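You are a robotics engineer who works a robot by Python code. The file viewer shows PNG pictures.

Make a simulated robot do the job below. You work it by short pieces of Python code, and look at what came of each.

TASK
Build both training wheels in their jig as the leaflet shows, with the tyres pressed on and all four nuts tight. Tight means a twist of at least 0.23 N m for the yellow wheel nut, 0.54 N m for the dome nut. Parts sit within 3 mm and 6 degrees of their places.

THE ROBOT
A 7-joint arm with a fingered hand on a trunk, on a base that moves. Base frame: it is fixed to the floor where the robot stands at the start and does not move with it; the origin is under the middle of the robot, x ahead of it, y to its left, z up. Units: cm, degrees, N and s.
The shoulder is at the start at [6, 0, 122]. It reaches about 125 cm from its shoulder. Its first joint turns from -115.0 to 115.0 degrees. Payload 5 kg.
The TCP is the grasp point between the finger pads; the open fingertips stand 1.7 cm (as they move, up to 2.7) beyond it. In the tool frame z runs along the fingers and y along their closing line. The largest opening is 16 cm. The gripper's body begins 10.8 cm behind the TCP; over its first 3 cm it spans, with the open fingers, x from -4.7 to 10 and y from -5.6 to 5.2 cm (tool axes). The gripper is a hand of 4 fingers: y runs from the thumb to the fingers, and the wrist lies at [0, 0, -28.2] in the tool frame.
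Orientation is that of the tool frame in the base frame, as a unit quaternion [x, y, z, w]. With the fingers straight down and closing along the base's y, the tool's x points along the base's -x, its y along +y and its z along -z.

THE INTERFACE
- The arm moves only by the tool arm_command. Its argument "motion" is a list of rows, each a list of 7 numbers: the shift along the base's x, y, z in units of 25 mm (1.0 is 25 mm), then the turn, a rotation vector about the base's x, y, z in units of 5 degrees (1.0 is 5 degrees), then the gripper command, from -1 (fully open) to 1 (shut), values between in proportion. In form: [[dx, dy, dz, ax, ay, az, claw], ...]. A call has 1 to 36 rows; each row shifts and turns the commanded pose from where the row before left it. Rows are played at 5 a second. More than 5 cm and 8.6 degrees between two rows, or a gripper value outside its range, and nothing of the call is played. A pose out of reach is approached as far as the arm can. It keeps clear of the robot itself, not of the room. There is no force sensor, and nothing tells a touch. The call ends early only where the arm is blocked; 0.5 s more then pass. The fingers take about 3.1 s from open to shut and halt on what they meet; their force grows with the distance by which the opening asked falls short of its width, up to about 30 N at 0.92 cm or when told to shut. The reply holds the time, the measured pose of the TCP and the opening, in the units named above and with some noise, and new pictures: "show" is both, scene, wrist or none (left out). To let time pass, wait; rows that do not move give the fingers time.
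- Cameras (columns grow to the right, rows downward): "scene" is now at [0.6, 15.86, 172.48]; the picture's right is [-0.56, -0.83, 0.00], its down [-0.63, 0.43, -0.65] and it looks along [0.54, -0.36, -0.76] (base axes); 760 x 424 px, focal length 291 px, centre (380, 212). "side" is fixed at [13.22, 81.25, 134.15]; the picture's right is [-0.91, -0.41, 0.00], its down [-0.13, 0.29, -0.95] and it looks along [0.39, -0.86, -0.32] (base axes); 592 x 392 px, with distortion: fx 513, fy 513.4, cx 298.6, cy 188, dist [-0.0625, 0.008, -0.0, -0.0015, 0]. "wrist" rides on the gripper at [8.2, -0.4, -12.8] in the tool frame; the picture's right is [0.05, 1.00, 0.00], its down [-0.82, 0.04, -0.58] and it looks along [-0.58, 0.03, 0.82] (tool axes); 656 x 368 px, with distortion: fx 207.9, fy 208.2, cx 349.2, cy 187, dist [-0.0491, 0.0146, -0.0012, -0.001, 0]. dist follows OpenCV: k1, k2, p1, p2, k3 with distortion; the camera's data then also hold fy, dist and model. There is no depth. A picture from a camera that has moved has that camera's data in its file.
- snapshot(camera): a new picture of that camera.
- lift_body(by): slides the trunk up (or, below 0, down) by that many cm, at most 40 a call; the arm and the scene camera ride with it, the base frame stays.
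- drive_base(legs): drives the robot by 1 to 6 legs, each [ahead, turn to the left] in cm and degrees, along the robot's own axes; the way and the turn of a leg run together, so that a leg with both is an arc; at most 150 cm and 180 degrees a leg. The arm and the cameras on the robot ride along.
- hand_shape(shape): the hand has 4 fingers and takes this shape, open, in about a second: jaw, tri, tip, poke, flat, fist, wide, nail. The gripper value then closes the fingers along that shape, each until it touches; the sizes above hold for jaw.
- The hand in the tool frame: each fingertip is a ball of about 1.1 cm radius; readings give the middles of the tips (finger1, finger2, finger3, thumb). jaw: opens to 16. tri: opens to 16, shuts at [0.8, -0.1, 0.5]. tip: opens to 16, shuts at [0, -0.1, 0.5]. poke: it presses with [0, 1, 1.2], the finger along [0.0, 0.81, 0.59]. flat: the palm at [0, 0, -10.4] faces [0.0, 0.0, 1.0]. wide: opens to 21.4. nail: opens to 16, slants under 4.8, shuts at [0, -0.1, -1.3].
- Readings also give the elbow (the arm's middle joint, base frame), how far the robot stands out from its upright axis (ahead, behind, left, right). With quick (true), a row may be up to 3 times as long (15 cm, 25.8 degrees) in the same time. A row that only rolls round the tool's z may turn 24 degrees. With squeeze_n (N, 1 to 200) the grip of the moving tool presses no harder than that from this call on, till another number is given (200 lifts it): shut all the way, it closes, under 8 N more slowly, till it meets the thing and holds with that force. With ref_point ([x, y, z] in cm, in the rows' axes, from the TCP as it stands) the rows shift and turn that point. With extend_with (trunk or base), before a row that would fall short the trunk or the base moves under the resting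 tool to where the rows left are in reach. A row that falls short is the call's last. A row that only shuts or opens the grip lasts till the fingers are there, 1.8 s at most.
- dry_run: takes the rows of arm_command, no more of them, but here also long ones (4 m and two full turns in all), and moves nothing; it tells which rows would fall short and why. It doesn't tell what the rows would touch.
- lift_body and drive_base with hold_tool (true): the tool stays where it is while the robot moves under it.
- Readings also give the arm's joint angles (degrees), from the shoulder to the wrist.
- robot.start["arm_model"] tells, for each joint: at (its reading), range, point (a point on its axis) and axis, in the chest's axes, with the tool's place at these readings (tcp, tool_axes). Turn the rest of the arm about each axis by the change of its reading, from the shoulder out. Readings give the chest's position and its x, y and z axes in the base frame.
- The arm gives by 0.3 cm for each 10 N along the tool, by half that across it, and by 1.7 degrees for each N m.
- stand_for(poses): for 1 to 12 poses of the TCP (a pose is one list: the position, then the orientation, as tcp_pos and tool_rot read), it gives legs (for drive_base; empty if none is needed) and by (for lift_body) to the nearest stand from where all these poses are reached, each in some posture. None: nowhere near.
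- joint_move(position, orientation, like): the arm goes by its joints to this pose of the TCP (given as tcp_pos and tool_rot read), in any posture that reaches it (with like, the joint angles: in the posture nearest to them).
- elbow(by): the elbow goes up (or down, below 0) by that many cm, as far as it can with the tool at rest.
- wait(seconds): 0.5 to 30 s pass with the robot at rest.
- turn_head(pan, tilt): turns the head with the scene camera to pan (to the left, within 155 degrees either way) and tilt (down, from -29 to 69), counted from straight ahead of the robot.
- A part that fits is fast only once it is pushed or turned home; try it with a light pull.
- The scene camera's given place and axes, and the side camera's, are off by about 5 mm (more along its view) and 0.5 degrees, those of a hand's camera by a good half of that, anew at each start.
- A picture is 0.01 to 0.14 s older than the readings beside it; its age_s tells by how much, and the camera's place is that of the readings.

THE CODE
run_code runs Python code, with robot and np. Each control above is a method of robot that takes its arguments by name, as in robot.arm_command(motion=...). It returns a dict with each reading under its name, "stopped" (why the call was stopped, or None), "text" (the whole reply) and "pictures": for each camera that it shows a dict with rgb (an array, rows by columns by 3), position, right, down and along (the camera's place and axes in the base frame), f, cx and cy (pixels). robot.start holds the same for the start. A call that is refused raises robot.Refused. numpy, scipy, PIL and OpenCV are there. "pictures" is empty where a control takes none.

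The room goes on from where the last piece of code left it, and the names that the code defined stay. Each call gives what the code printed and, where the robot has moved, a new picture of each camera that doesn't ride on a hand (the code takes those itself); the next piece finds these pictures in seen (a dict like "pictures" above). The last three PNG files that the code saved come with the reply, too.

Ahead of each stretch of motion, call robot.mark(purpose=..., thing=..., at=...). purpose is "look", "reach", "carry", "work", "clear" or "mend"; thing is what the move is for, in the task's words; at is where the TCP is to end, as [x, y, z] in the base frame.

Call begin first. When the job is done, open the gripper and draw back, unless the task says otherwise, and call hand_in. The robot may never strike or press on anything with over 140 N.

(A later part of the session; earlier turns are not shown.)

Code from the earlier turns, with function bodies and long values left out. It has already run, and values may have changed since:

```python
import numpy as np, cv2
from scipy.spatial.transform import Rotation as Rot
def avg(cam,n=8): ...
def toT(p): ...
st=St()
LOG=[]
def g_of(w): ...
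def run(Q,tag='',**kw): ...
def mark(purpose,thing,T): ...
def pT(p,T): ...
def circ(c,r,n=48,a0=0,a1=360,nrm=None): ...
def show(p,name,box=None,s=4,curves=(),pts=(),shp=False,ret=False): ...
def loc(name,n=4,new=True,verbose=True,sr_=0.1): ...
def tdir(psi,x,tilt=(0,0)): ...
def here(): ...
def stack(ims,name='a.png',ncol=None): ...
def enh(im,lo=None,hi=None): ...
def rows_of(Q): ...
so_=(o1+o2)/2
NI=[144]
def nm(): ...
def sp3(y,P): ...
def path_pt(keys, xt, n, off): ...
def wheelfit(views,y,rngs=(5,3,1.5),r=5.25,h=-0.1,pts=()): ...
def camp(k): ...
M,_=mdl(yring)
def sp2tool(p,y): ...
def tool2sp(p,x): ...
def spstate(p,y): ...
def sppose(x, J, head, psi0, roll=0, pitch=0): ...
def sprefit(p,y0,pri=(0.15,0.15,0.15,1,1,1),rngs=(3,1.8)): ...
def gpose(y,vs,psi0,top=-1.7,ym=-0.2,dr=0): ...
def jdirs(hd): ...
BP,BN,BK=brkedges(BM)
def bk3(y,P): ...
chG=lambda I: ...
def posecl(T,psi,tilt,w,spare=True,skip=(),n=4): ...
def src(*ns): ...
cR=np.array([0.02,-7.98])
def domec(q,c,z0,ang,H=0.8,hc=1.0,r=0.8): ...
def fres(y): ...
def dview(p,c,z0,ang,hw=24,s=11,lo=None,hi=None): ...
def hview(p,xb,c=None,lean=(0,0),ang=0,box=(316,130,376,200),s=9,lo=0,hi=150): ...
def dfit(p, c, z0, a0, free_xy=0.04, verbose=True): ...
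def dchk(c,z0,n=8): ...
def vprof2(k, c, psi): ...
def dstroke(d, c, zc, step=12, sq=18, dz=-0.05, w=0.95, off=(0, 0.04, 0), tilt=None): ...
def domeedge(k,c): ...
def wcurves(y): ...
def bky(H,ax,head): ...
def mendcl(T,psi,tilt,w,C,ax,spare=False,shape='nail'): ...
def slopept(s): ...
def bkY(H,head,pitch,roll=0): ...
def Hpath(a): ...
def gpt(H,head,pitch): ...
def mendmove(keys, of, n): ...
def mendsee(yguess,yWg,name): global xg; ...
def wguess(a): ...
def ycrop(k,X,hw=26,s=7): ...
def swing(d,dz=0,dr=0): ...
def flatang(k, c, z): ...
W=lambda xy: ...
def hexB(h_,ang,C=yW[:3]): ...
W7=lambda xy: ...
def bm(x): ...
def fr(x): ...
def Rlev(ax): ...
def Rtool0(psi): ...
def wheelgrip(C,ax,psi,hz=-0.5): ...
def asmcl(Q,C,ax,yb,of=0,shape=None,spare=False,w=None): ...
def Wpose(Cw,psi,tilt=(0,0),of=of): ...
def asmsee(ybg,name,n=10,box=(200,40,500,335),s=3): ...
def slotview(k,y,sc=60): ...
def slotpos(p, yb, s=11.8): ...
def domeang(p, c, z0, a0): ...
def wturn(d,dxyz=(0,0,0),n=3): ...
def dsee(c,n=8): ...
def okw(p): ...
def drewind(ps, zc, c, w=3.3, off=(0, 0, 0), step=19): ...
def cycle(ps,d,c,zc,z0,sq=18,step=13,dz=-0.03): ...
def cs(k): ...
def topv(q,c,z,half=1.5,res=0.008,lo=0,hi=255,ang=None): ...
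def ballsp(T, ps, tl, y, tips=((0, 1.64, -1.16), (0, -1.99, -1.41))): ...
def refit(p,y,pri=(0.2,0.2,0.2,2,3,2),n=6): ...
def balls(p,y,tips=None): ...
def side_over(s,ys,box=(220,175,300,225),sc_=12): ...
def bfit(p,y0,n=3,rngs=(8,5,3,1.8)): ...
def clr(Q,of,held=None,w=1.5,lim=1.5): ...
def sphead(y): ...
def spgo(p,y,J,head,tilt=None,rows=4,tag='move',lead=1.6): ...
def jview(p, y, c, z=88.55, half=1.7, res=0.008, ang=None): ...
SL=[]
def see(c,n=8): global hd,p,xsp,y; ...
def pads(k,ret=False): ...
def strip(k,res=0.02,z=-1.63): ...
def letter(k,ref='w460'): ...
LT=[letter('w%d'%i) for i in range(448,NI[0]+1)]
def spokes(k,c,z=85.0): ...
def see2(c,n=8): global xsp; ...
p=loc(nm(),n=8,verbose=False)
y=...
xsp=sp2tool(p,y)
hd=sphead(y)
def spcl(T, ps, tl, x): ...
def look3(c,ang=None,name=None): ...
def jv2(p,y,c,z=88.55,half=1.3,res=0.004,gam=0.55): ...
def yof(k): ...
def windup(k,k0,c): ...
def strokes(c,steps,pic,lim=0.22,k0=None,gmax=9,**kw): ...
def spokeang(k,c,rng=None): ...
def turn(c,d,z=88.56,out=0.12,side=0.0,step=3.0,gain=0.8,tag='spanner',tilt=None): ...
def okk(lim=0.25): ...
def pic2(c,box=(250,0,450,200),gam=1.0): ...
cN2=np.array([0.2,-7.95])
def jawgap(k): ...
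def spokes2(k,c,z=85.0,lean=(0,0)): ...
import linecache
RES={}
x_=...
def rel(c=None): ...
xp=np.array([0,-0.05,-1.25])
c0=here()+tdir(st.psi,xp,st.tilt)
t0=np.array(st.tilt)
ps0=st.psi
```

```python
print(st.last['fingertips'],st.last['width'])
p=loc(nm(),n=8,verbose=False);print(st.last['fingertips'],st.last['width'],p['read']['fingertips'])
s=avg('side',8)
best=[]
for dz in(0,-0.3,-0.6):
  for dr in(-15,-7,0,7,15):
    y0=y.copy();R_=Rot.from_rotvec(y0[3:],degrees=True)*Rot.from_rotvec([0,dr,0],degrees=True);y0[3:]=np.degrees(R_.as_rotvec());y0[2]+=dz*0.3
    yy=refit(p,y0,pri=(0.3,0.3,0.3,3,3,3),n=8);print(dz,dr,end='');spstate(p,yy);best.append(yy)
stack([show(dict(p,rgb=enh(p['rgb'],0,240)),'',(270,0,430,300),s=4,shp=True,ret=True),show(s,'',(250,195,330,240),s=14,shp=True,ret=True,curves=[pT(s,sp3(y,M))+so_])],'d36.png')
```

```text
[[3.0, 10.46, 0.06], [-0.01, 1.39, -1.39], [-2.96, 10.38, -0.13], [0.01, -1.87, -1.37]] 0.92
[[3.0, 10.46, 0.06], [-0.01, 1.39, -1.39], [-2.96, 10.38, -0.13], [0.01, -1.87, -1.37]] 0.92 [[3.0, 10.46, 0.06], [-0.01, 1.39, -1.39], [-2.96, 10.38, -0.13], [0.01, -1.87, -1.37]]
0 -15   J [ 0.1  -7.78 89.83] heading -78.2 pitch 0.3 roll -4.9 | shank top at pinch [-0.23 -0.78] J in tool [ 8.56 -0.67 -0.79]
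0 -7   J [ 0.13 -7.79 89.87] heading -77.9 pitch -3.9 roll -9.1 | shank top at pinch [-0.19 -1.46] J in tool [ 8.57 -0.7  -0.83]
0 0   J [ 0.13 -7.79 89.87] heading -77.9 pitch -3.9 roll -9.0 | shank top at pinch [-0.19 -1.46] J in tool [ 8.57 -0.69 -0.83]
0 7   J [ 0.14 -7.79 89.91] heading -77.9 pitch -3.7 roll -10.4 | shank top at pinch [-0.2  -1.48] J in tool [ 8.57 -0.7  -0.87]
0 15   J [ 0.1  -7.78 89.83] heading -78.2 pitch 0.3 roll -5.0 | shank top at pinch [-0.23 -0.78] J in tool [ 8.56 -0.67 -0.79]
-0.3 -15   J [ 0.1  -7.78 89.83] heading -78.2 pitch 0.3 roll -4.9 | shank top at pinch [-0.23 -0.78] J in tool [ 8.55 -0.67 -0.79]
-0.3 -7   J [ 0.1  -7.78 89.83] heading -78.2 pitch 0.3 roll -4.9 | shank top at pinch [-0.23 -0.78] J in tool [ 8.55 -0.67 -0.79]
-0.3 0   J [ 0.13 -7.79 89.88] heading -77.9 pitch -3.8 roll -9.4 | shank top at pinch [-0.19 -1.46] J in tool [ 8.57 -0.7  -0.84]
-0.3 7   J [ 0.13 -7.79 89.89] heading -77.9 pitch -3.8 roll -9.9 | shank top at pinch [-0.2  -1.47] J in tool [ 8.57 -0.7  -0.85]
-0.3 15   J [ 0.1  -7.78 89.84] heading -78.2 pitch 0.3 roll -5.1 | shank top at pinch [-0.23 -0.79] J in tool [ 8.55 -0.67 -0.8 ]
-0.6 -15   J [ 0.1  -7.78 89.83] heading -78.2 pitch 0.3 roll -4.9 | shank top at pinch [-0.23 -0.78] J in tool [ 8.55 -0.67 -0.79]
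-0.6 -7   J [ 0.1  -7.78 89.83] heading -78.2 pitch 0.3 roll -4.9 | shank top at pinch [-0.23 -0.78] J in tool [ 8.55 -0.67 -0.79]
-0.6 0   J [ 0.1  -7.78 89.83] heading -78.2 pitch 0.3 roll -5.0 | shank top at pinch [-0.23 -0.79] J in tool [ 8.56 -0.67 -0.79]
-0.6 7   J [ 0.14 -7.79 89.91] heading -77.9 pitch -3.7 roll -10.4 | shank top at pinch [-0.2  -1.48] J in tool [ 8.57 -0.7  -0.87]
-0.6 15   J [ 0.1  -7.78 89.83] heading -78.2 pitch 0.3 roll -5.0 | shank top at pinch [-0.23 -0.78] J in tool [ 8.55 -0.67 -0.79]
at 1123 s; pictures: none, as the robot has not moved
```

View /workdir/runs/start0/d36.png

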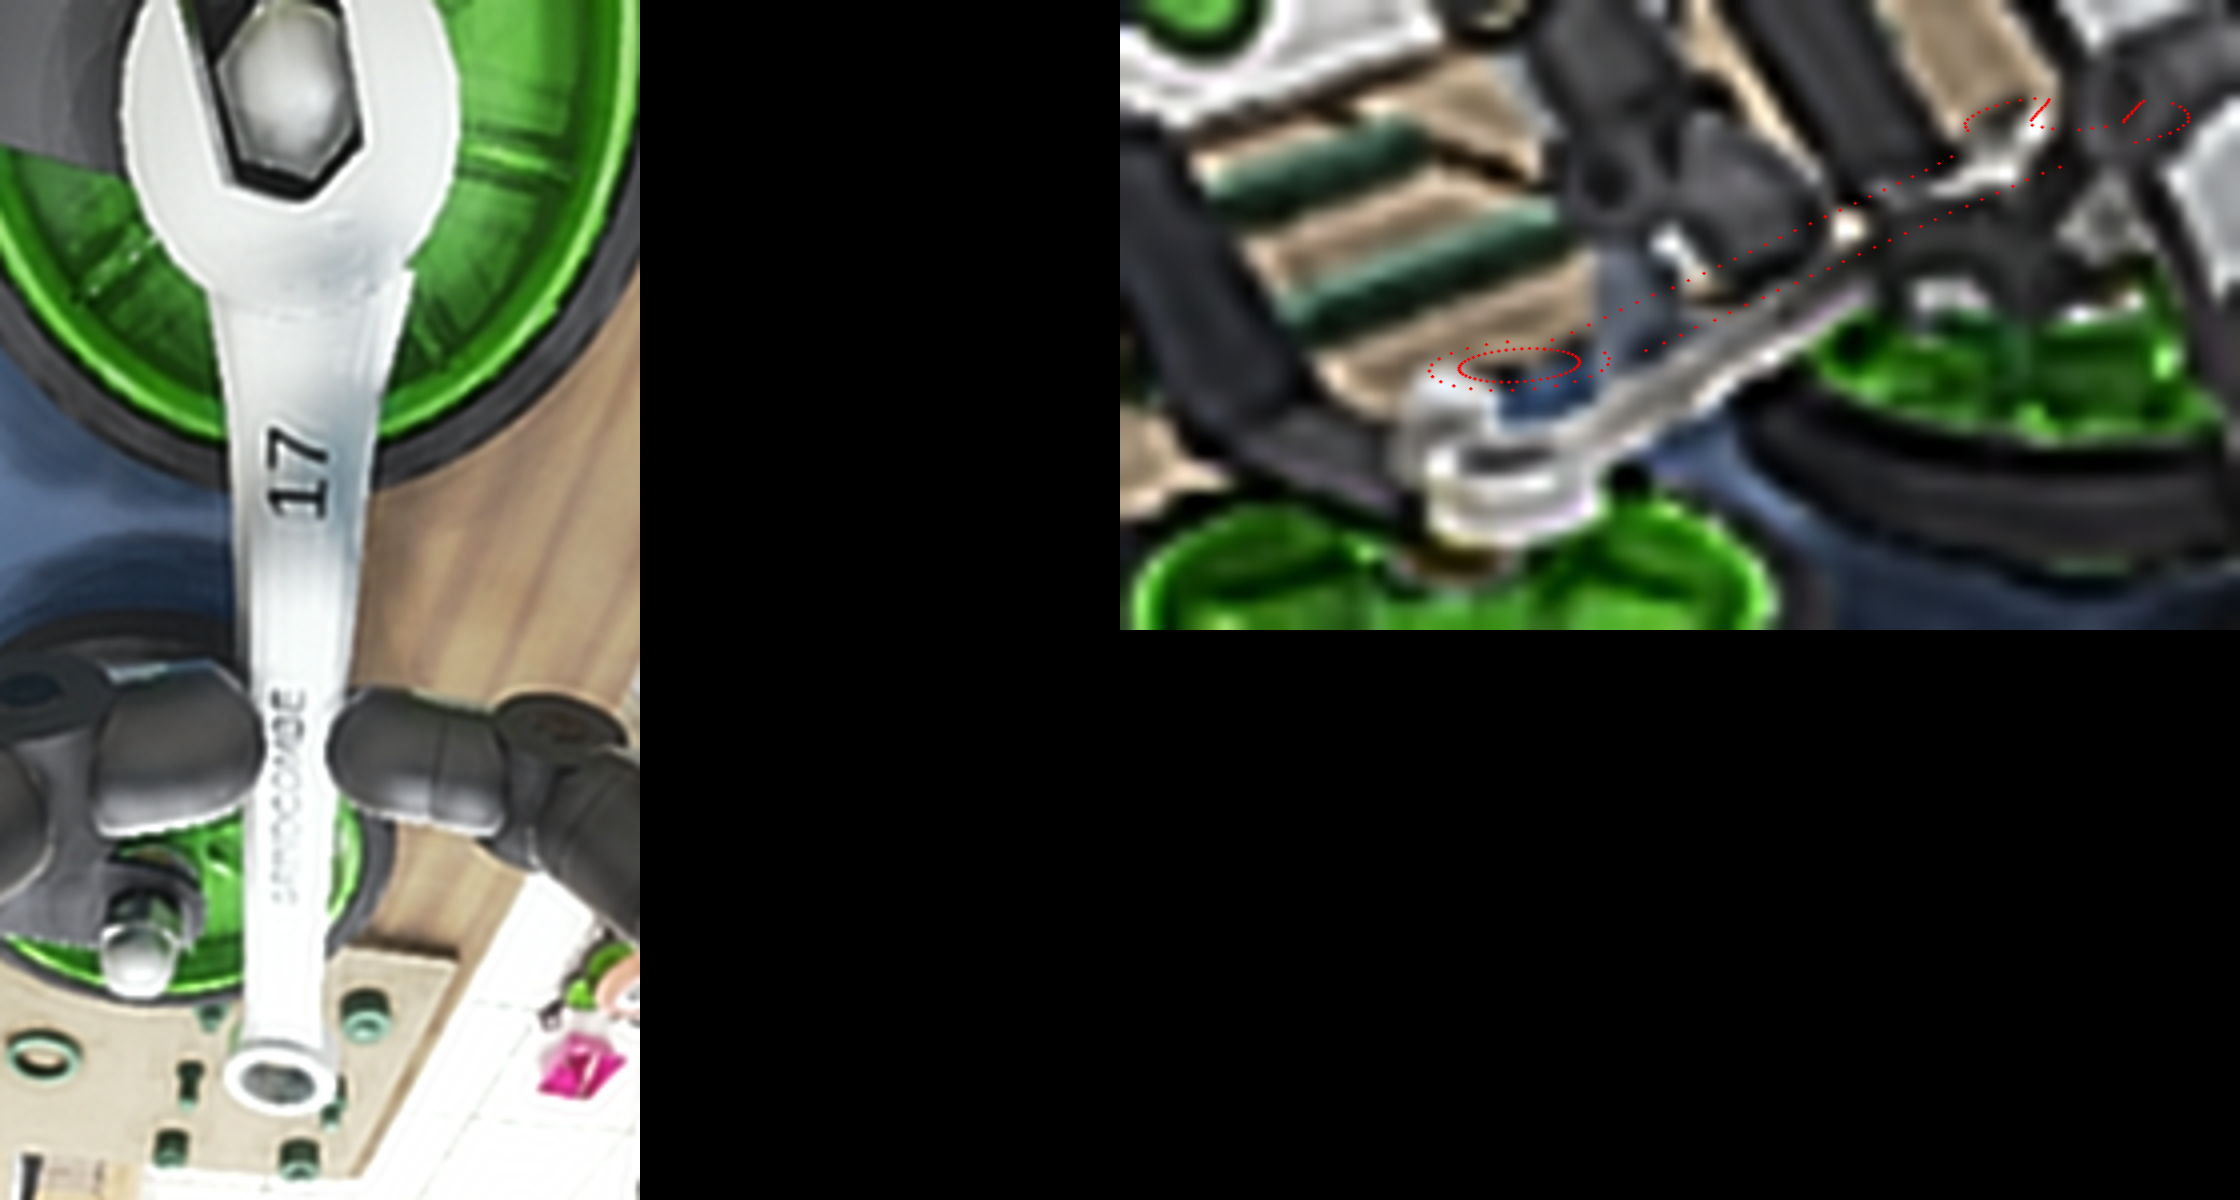

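```python
y=best[0].copy();xsp=sp2tool(p,y);hd=sphead(y);spstate(p,y)
ks=[k for k in linecache.cache if k.startswith('code') and 'gpose(' in cs(k)]
print(ks)
i0=int(ks[-1][4:]) if int(ks[-1][4:])<570 else int([k for k in ks if int(k[4:])<570][-1][4:])
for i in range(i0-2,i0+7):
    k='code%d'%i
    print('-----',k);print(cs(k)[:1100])
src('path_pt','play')
```

```text
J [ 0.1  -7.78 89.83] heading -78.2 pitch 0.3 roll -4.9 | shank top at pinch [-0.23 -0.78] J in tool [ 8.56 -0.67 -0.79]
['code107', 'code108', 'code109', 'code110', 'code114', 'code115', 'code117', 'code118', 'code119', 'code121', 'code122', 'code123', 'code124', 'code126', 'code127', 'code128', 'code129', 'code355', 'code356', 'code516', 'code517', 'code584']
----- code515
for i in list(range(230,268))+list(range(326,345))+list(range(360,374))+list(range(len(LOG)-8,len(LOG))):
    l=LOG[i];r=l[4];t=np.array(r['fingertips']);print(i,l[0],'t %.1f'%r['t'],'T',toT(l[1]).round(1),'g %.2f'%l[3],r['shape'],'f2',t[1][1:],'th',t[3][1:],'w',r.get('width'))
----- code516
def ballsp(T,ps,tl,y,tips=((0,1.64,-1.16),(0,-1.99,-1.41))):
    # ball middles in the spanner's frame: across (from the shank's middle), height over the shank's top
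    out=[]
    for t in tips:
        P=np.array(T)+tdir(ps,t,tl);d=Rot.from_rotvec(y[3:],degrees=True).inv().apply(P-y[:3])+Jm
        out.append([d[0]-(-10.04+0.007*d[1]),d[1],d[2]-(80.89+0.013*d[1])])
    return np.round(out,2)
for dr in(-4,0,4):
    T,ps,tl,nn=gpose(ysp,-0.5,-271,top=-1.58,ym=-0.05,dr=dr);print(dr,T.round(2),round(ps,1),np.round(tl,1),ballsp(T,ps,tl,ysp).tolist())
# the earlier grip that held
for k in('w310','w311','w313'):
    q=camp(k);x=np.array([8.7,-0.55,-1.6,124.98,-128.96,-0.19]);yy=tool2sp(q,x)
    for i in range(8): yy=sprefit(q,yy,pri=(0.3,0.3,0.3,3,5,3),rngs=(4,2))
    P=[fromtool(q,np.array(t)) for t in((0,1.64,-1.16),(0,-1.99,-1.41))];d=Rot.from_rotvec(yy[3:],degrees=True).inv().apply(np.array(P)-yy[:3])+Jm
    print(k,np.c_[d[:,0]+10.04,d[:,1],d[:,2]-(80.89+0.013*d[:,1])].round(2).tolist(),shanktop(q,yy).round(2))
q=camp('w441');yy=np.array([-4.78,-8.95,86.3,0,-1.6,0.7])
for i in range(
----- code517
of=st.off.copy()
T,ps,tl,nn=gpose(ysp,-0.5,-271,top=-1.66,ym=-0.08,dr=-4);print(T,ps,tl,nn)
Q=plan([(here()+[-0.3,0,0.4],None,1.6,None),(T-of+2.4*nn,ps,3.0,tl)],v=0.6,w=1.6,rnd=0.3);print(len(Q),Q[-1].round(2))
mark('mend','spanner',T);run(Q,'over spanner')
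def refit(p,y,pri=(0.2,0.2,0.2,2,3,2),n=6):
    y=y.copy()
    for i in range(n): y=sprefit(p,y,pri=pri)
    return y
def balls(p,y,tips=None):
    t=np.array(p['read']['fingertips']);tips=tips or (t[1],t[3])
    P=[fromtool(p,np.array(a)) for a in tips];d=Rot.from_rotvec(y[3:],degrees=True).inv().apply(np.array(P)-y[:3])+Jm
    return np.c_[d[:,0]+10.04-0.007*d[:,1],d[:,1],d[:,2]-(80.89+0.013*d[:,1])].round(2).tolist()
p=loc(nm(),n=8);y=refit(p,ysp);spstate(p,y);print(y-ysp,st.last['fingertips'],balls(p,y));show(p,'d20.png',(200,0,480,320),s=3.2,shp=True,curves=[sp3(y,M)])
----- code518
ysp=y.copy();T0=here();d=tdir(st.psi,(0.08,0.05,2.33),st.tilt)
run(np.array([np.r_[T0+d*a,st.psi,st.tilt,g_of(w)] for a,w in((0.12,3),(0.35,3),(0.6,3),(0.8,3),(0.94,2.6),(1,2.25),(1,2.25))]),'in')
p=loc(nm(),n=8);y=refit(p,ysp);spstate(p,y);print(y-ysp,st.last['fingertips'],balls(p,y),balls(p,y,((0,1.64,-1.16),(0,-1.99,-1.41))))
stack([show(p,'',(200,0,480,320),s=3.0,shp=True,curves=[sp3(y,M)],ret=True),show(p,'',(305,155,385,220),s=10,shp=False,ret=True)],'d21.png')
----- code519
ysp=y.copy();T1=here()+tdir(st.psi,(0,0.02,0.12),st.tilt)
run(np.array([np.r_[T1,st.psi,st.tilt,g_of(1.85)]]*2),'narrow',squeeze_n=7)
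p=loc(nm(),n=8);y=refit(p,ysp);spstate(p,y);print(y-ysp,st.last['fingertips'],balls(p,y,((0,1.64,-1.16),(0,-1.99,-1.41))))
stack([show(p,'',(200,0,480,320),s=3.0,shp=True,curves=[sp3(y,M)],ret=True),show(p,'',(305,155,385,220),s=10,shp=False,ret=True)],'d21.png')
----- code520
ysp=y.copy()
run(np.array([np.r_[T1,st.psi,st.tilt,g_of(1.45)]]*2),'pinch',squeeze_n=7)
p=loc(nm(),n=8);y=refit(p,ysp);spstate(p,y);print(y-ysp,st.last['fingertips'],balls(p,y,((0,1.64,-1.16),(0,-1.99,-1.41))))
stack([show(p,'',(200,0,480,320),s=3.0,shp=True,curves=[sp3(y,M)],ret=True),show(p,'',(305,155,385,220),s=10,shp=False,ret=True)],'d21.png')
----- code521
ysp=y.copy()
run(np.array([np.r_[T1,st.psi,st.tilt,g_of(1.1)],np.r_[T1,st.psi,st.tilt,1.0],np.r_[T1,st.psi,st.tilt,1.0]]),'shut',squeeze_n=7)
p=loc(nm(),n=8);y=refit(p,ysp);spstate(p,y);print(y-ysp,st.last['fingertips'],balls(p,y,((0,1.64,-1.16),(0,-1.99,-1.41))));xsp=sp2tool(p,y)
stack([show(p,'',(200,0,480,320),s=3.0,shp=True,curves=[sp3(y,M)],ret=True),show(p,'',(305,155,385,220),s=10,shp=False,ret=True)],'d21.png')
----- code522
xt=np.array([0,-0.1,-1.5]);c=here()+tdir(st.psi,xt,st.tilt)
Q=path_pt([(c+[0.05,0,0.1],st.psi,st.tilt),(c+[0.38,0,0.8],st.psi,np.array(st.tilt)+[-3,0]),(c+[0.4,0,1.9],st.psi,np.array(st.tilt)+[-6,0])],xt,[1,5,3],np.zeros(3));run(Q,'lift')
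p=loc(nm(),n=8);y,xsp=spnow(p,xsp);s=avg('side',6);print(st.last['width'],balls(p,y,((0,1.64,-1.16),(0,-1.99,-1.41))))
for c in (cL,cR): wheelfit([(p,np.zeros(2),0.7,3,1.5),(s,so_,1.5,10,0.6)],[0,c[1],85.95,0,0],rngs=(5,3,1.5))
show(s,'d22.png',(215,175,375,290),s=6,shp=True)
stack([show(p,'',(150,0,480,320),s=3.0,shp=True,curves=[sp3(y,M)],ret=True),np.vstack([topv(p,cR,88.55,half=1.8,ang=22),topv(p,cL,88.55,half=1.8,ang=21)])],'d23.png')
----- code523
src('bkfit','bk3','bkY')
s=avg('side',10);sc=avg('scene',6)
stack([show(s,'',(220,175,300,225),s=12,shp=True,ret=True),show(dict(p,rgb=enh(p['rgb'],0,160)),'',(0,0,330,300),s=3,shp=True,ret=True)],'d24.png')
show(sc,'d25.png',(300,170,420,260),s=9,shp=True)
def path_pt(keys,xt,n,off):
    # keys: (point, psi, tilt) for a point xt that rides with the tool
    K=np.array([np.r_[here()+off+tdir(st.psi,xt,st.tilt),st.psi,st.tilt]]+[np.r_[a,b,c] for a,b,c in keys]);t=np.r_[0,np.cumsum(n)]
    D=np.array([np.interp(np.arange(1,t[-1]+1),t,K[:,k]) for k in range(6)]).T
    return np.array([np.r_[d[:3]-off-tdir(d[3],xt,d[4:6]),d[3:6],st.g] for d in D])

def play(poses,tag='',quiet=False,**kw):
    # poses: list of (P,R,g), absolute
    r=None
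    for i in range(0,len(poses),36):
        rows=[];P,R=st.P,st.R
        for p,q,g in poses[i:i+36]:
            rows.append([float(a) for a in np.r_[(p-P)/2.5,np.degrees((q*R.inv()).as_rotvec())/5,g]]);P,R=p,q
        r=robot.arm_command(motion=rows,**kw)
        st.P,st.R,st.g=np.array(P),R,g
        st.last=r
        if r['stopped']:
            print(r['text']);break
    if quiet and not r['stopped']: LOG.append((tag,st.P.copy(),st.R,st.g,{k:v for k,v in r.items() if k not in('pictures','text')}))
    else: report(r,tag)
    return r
at 1123 s; pictures: none, as the robot has not moved
```

```python
import re
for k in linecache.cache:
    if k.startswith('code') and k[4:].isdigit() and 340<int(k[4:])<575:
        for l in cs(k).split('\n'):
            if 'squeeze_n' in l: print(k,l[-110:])
for i,l in enumerate(LOG):
    r=l[4]
    if r.get('shape')=='nail' and l[3]>0.99 and r.get('width') is not None and 0.0<=r['width']<1.12 and r['t']>500: t=np.array(r['fingertips']);print(i,l[0],'t %.1f'%r['t'],toT(l[1]).round(1),t[1][1:],t[3][1:],r['width'])
```

```text
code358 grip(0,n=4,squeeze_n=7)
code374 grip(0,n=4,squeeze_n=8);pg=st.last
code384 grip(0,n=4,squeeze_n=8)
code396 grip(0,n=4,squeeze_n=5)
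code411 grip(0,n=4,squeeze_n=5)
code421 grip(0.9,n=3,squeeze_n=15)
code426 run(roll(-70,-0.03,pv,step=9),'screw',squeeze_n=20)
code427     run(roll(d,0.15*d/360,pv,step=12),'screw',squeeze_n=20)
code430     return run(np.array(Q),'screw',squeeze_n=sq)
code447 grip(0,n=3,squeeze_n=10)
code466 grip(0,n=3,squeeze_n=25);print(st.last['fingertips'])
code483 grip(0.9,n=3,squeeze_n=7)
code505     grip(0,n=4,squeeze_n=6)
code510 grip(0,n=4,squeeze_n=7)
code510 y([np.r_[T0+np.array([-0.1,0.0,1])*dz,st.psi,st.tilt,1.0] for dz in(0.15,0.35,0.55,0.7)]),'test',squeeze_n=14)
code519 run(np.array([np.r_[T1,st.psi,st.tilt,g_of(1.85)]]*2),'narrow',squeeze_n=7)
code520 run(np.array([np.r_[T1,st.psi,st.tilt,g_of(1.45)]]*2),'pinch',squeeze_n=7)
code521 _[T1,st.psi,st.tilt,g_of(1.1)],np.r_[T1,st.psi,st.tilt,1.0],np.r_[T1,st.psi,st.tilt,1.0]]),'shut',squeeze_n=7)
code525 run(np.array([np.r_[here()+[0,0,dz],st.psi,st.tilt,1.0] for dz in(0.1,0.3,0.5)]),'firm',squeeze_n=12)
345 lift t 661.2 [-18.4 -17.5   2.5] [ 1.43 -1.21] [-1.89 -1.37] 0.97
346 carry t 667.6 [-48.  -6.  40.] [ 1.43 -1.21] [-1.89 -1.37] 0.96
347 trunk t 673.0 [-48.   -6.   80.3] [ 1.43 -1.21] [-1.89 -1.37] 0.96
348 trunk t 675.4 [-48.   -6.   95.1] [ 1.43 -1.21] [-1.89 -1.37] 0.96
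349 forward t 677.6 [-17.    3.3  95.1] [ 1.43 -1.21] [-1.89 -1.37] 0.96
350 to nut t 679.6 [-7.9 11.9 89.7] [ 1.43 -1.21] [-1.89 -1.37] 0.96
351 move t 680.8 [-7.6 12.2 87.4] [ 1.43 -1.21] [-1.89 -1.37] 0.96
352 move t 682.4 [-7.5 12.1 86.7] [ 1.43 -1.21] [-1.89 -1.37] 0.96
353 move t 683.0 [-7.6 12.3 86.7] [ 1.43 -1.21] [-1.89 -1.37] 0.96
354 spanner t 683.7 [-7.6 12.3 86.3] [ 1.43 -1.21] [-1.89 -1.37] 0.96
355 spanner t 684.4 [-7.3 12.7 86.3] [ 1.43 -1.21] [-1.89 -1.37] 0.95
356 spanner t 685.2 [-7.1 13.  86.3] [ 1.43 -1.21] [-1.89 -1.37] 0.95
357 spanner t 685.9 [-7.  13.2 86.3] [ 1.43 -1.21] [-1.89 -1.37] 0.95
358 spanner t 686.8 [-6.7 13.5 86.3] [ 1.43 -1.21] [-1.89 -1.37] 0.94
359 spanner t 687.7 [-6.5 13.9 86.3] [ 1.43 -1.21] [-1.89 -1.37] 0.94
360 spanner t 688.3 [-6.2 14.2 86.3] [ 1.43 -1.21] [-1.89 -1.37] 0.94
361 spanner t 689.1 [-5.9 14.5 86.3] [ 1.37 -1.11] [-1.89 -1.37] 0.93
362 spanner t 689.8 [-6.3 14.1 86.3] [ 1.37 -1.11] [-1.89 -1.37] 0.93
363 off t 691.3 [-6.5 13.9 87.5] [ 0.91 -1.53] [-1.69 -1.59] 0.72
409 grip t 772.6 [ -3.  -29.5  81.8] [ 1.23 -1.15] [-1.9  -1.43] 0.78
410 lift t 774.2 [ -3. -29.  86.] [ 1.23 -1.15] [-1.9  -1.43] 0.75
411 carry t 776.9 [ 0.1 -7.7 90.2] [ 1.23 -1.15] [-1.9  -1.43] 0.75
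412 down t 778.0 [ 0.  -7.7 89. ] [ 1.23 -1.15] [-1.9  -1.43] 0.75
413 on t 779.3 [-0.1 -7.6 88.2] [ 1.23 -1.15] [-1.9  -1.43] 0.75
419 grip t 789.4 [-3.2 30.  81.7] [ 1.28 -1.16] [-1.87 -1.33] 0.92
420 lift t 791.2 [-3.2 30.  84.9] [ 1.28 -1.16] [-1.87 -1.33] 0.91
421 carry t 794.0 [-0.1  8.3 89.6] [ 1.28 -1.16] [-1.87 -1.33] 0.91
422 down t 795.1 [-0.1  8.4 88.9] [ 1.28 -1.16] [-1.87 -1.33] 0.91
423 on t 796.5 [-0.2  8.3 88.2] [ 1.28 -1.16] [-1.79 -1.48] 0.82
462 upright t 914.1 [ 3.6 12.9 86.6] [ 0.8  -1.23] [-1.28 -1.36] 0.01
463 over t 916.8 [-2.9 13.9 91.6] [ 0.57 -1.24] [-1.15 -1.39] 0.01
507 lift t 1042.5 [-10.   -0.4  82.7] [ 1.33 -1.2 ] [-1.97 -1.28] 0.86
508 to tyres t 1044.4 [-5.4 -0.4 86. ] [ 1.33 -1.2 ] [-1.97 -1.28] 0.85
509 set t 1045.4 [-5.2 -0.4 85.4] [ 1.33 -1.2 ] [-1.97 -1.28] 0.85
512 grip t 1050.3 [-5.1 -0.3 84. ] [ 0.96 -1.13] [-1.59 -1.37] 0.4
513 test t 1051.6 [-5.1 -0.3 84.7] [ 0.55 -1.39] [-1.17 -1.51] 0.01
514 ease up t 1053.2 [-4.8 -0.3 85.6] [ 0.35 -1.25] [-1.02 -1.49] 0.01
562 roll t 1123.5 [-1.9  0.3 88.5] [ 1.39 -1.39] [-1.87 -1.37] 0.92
at 1123 s; pictures: none, as the robot has not moved
```

```python
pinL=np.array([11.19,8.0]);pinR=np.array([11.19,-8.0])
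def lay2d(J,hd_):
    yy=np.r_[J,0,0,hd_+90.4];P=sp3(yy,M)[:,:2]
    return round(np.linalg.norm(P-pinR,axis=1).min()-0.45,2),round(np.linalg.norm(P-pinL,axis=1).min()-0.45,2),sp3(yy,[[-9.91,9.32,81]])[0].round(2),sp3(yy,[[-10.04,-0.5,80.89]])[0].round(2)
for hd_ in(-87.5,-87,-86.5,-86):
    print(hd_,lay2d([11.19,-8.15,92.25],hd_))
hdB=-86.6;JB=np.array([11.17,-8.15,92.25])
TB,psB,tlB=sppose(xsp,JB,hdB,-268);print(TB,psB,tlB,st.psi,st.tilt,here(),st.off)
J0=y[:3].copy();xj=xsp[:3].copy()
Q=path_pt([(J0+[0,0,0.25],st.psi,st.tilt),(J0+[0,0,1.1],st.psi,st.tilt),(J0+[0.8,0,2.6],st.psi-1,np.array(st.tilt)+[1,0]),(J0+[3.5,-0.1,3.9],st.psi-3,np.array(st.tilt)*0.5+0.5*np.array(tlB)),(JB+[-1.6,0,1.65],psB,tlB),(JB+[-0.4,0,1.5],psB,tlB),(JB+[0,0,1.3],psB,tlB)],xj,[1,2,2,3,5,2,2],st.off);Q[:,6]=1
for q in Q[::2]: 
    a=spcl(q[:3]+st.off,q[3],q[4:6],xsp);print(a[0][:3].round(1),a[1],a[2])
print(robot.dry_run(motion=rows_of(Q))['text'][:400])
Td,psd,tld,nn=gpose(np.r_[JB,0,0,hdB+90.4],-0.5,-268,top=-1.66,ym=-0.08,dr=-4);print(Td,psd,tld,posecl(Td,psd,tld,2.3))
```

```text
-87.5 (np.float64(0.3), np.float64(-0.3), array([10.2 , 10.42, 92.45]), array([10.57,  0.61, 92.34]))
-87 (np.float64(0.31), np.float64(-0.24), array([10.04, 10.41, 92.45]), array([10.5 ,  0.6 , 92.34]))
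-86.5 (np.float64(0.31), np.float64(-0.13), array([ 9.88, 10.4 , 92.45]), array([10.42,  0.6 , 92.34]))
-86 (np.float64(0.31), np.float64(0.0), array([ 9.72, 10.39, 92.45]), array([10.34,  0.59, 92.34]))
[10.24  0.39 91.54] -267.9848589067409 (np.float64(2.7750093296399334), np.float64(-0.7277381711263244)) -259.3712064245972 [-2.3 -0.4] [-1.93  0.29 88.52] [-0.2   0.22  0.59]
[ 0.1 -7.8 90.1] [('domeL', 1.64), ('domeR', 1.98), ('boltL', 2.12)] [('whlL', 3.7), ('whlR', 4.27)]
[ 0.1 -7.8 90.9] [('domeL', 1.73), ('domeR', 2.04), ('boltL', 2.4)] [('whlL', 4.54), ('whlR', 5.03)]
[ 0.9 -7.8 92.4] [('domeL', 2.12), ('domeR', 2.75), ('boltL', 2.88)] [('domeL', 5.82), ('brkLj', 5.83)]
[ 2.7 -7.8 93.3] [('domeL', 2.7), ('boltL', 3.42), ('domeR', 3.47)] [('brkLj', 5.45), ('whlR', 5.89)]
[ 4.8 -7.9 93.8] [('domeL', 3.32), ('brkRj', 3.83), ('boltL', 4.09)] [('brkLj', 5.13), ('whlR', 5.64)]
[ 7.2 -8.  93.8] [('brkRj', 2.29), ('brkLj', 2.59), ('postR', 3.79)] [('domeR', 4.46), ('domeL', 5.11)]
[ 9.6 -8.2 93.9] [('brkLj', 1.56), ('postL', 1.59), ('brkRj', 1.98)] [('domeL', 3.79), ('domeR', 3.79)]
[10.8 -8.2 93.8] [('postL', 1.02), ('brkLj', 1.41), ('brkRj', 1.82)] [('domeL', 3.63), ('domeR', 3.69)]
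[11.2 -8.2 93.6] [('postL', 0.73), ('brkLj', 1.21), ('brkRj', 1.66)] [('domeL', 3.57), ('domeR', 3.64)]
every row is in reach
fingertips at the last pose, as now bent (base frame): [[58.6, -24.8, 92.2], [68.0, -24.6, 94.0], [60.3, -19.1, 92.4], [71.1, -25.5, 94.2]]
[10.21  0.61 90.68] -266.5750551177358 (np.float64(-3.999775673415347), np.float64(-0.7453903555110634)) [('domeL', 3.19), ('domeR', 3.26), ('brkRj', 3.8), ('brkLj', 3.81)]
at 1123 s; pictures: scene, side
```

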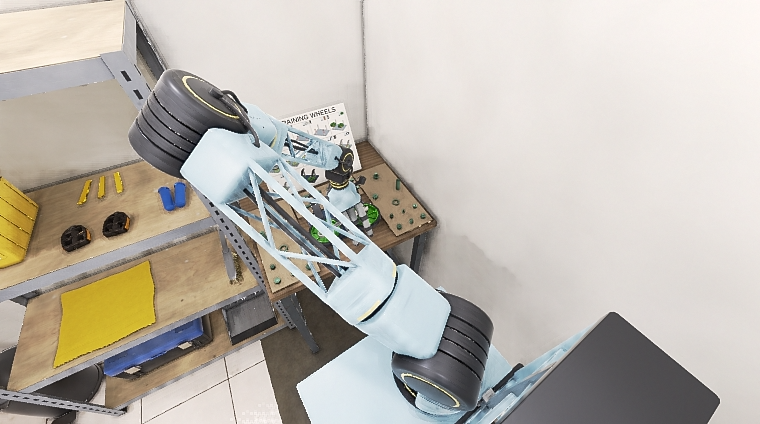

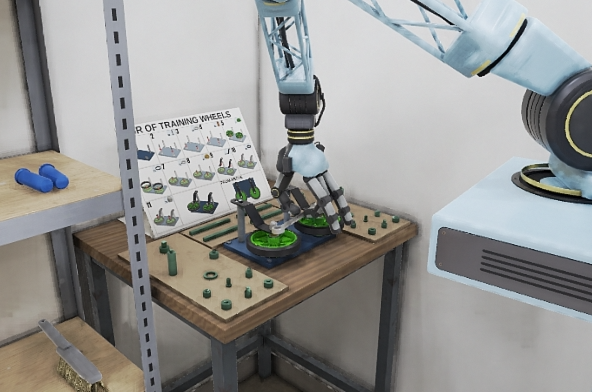

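```python
hdB=-84.8;JB=np.array([11.1,-8.25,92.25]);print(lay2d(JB,hdB))
TB,psB,tlB=sppose(xsp,JB,hdB,-266);print(TB,psB,tlB)
Q=path_pt([(J0+[0,0,0.25],st.psi,st.tilt),(J0+[0,0,1.1],st.psi,st.tilt),(J0+[0.8,0,2.6],st.psi-1,np.array(st.tilt)+[1,0]),(J0+[3.5,-0.1,3.7],st.psi-3,np.array(st.tilt)*0.5+0.5*np.array(tlB)),(JB+[-1.6,0,1.5],psB,tlB),(JB+[-0.4,0,1.35],psB,tlB),(JB+[0,0,1.2],psB,tlB)],xj,[1,2,2,3,5,2,2],st.off);Q[:,6]=1
mark('mend','spanner',TB)
run(Q,'to brackets',squeeze_n=8)
p=loc(nm(),n=8);y=refit(p,tool2sp(p,xsp),pri=(0.3,0.3,0.3,2,3,2));spstate(p,y);xsp=sp2tool(p,y);print(st.last['fingertips'],st.last['width'])
show(dict(p,rgb=enh(p['rgb'],0,230)),'d37.png',(150,0,600,330),s=3.3,shp=True,curves=[sp3(y,M),np.vstack([bk3(bkY([0.03,-7.98,87.48],0,0),BP),bk3(bkY([0.05,8.02,87.5],0,0),BP)]),np.vstack([circ([11.19,s_*8,92.1],0.45,16)[0] for s_ in(1,-1)]+[circ([0,s_*8,85.85],5.25,60)[0] for s_ in(1,-1)])])
```

```text
(np.float64(0.19), np.float64(0.41), array([ 9.24, 10.26, 92.45]), array([10.07,  0.47, 92.34]))
[ 9.9   0.25 91.54] -266.1848589048742 (np.float64(2.7750093362162342), np.float64(-0.7277381710201057))
to brackets t 1127.4 T [10.12  0.23 92.69] err [0.02 0.2  0.54] rot [-0.24 -0.2  -0.26] w 0.81 j7 126.6 
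  ELBOW [-20.27  25.95 146.32]
 loc w495 n 66 med 0.12 dv [ 0.05 -0.04 -0.01 -0.01  0.04 -0.07] sd [0.04 0.07 0.03] tool [10.07  0.21 92.73] off [-0.03  0.17  0.59] roff [-0.19 -0.18 -0.19]
   J [10.89 -8.34 93.44] heading -86.1 pitch -0.1 roll 10.5 | shank top at pinch [-0.02 -0.77] J in tool [ 8.57 -0.31 -0.77]
[[2.96, 9.67, 0.38], [-0.02, 1.47, -1.1], [-2.98, 9.69, 0.43], [0.06, -1.71, -1.5]] 0.81
at 1127 s; pictures: scene, side, d37.png
```

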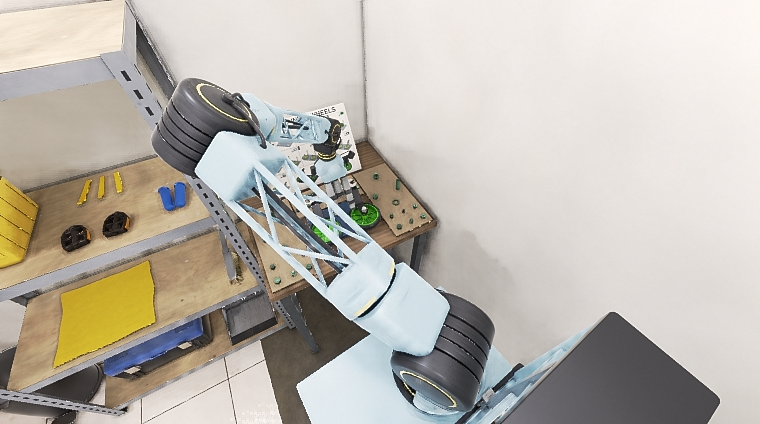

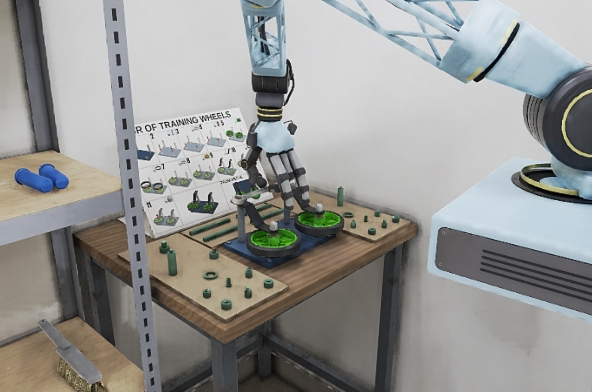

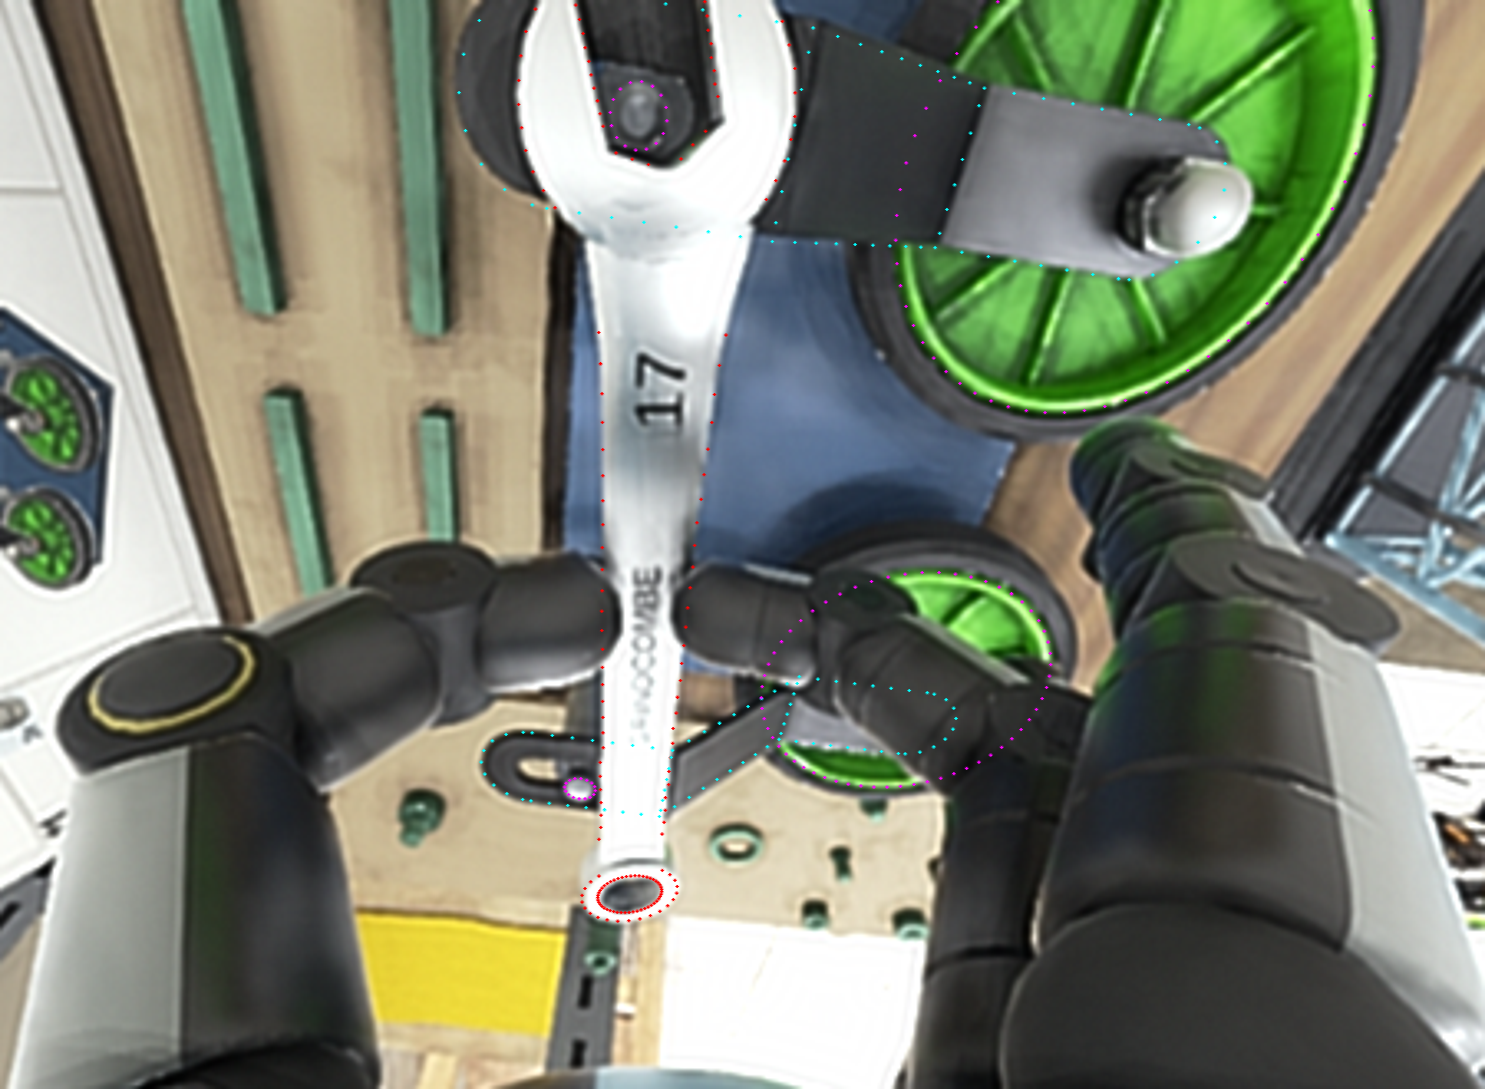

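```python
wheelfit([(p,np.zeros(2),1,3,1.5)],[0,-8,85.95,0,0],rngs=(5,3,1.5))
spgo(p,y,JB+[0,0,0.05],hdB,tilt=[-5.5,-0.65],rows=8,lead=1.7)
p=loc(nm(),n=8);y=refit(p,tool2sp(p,xsp),pri=(0.3,0.3,0.3,2,3,2));spstate(p,y);xsp=sp2tool(p,y);print(st.last['fingertips'],st.last['width'])
def ovl(name,box=(150,0,600,330),s_=3.3):
    show(dict(p,rgb=enh(p['rgb'],0,230)),name,box,s=s_,shp=True,curves=[sp3(y,M),np.vstack([bk3(bkY([0.03,-7.98,87.48],0,0),BP),bk3(bkY([0.05,8.02,87.5],0,0),BP)]),np.vstack([circ([11.19,a*8,92.1],0.45,16)[0] for a in(1,-1)]+[circ([0,a*8,85.85],5.25,60)[0] for a in(1,-1)])])
ovl('d37.png');s=avg('side',8);show(s,'d38.png',(215,165,325,235),s=12,shp=True,curves=[pT(s,sp3(y,M))+so_])
```

```text
rim [ 0.02 -8.01 86.03  0.43  0.32] axis [ 0.01 -0.01  1.  ] lean 0.5 n [60] 56 head bottom [ 0.   -7.99 82.68] nut mid [ 0.03 -8.02 87.  ]
 loc w496 n 68 med 0.15 dv [ 0.03 -0.03 -0.06 -0.04  0.04 -0.03] sd [0.04 0.07 0.03] tool [ 9.98  0.25 91.62] off [-0.03  0.16  0.58] roff [-0.23  0.04 -0.07]
   J [11.12 -8.25 92.31] heading -84.7 pitch 0.0 roll -0.4 | shank top at pinch [-0.04 -0.77] J in tool [ 8.56 -0.32 -0.78]
[[2.97, 10.01, 0.24], [-0.02, 1.47, -1.1], [-2.98, 9.98, 0.18], [0.0, -1.7, -1.42]] 0.82
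at 1129 s; pictures: scene, side, d37.png, d38.png
```

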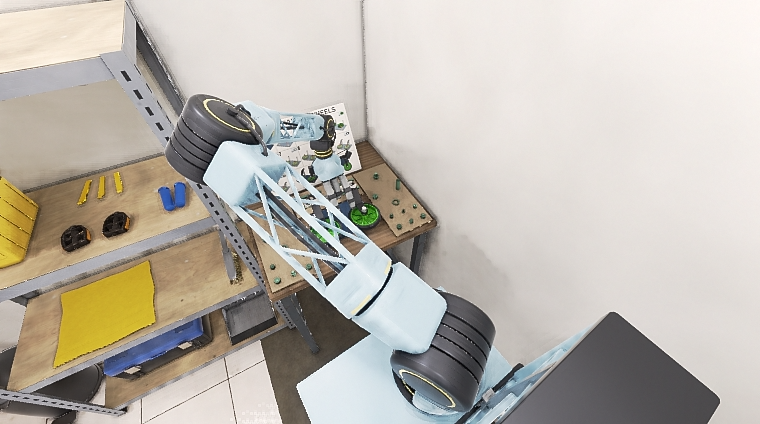

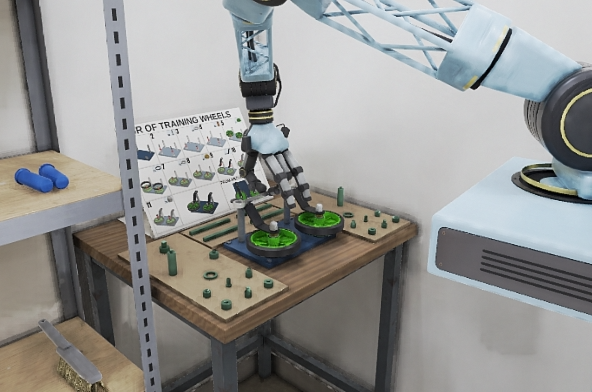

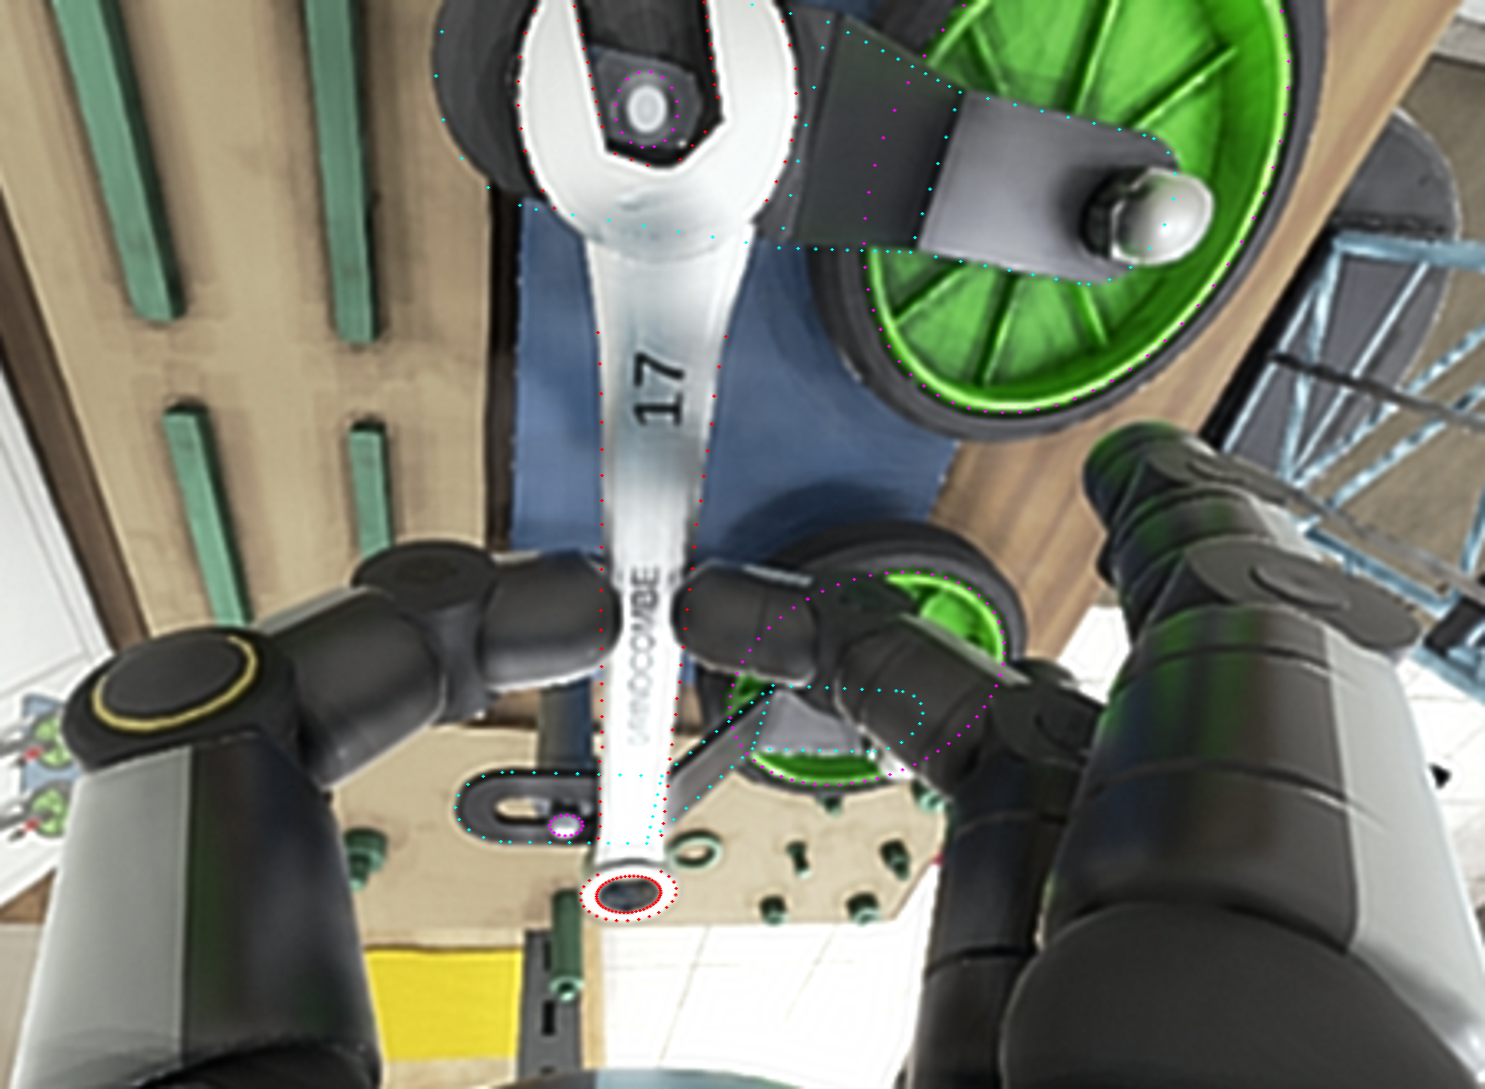

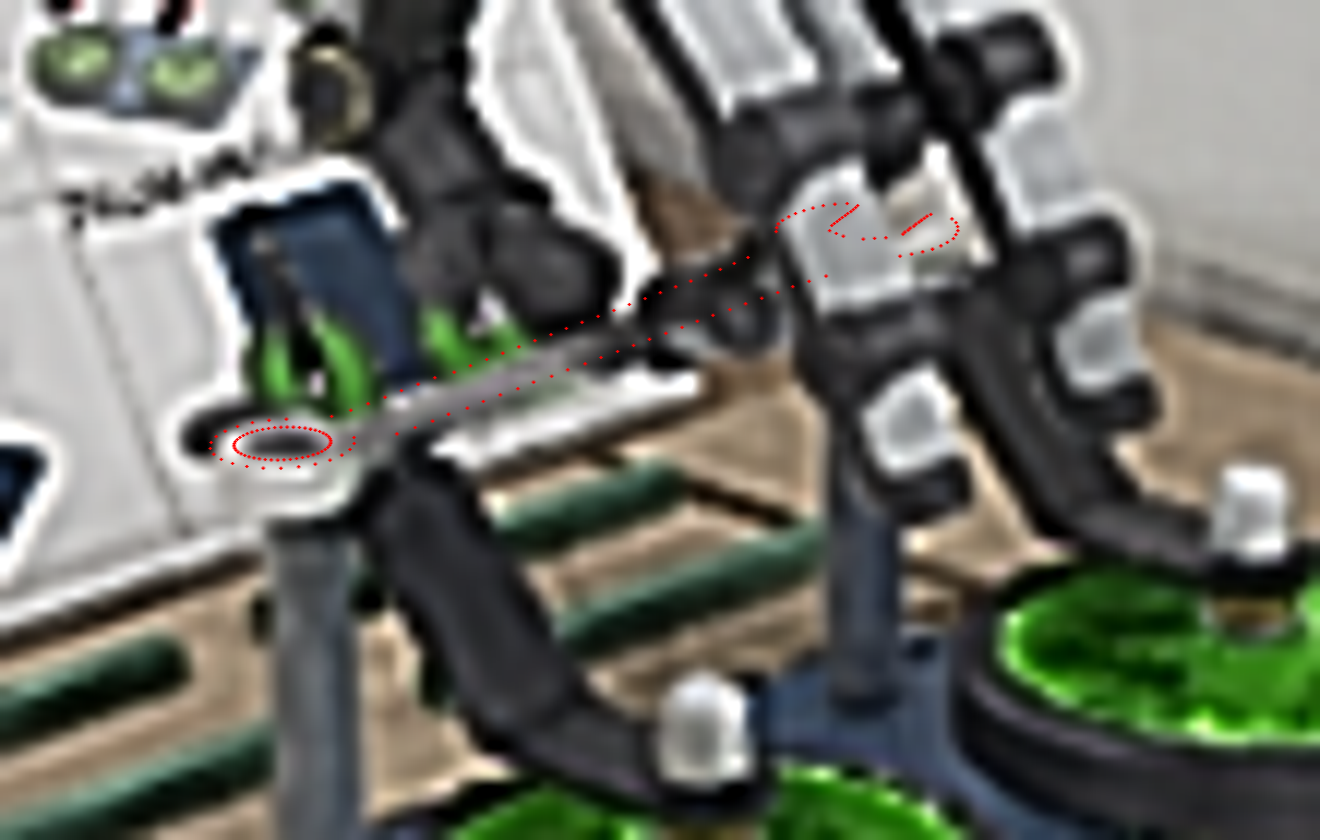

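```python
T0=here()
run(np.array([np.r_[T0+[0,0,dz],st.psi,st.tilt,g] for dz,g in((-0.08,1.0),(-0.16,1.0),(-0.18,g_of(1.3)),(-0.18,g_of(1.8)),(-0.18,g_of(2.3)),(-0.18,g_of(2.8)),(-0.18,g_of(2.8)))]),'set')
y0=y.copy();p=loc(nm(),n=8);y=refit(p,y0,pri=(0.3,0.3,0.3,2,3,2));spstate(p,y);print(y-y0,st.last['fingertips'],st.last['width'],balls(p,y))
ovl('d37.png');s=avg('side',8);show(s,'d38.png',(215,165,325,235),s=12,shp=True,curves=[pT(s,sp3(y,M))+so_])
```

```text
set t 1132.0 T [10.02  0.4  91.28] err [0.   0.31 0.42] rot [-0.2  -0.16  0.  ] w 2.71 j7 132.1 
  ELBOW [-17.92  25.75 142.78]
 loc w497 n 88 med 0.15 dv [-0.05 -0.08  0.04  0.02  0.04  0.01] sd [0.04 0.06 0.03] tool [ 9.97  0.31 91.39] off [-0.04  0.22  0.53] roff [-0.25 -0.01 -0.07]
   J [11.09 -8.22 92.29] heading -84.7 pitch -0.0 roll -1.9 | shank top at pinch [ 0.01 -1.  ] J in tool [ 8.59 -0.27 -0.99]
[-0.03  0.03 -0.02 -0.02  1.45 -0.03] [[2.98, 12.45, -1.45], [-0.06, 2.32, -1.18], [-2.99, 12.41, -1.42], [0.0, -2.74, -1.33]] 2.71 [[-2.3, -0.6, 0.33], [2.76, -0.72, 0.16]]
at 1132 s; pictures: scene, side, d37.png, d38.png
```

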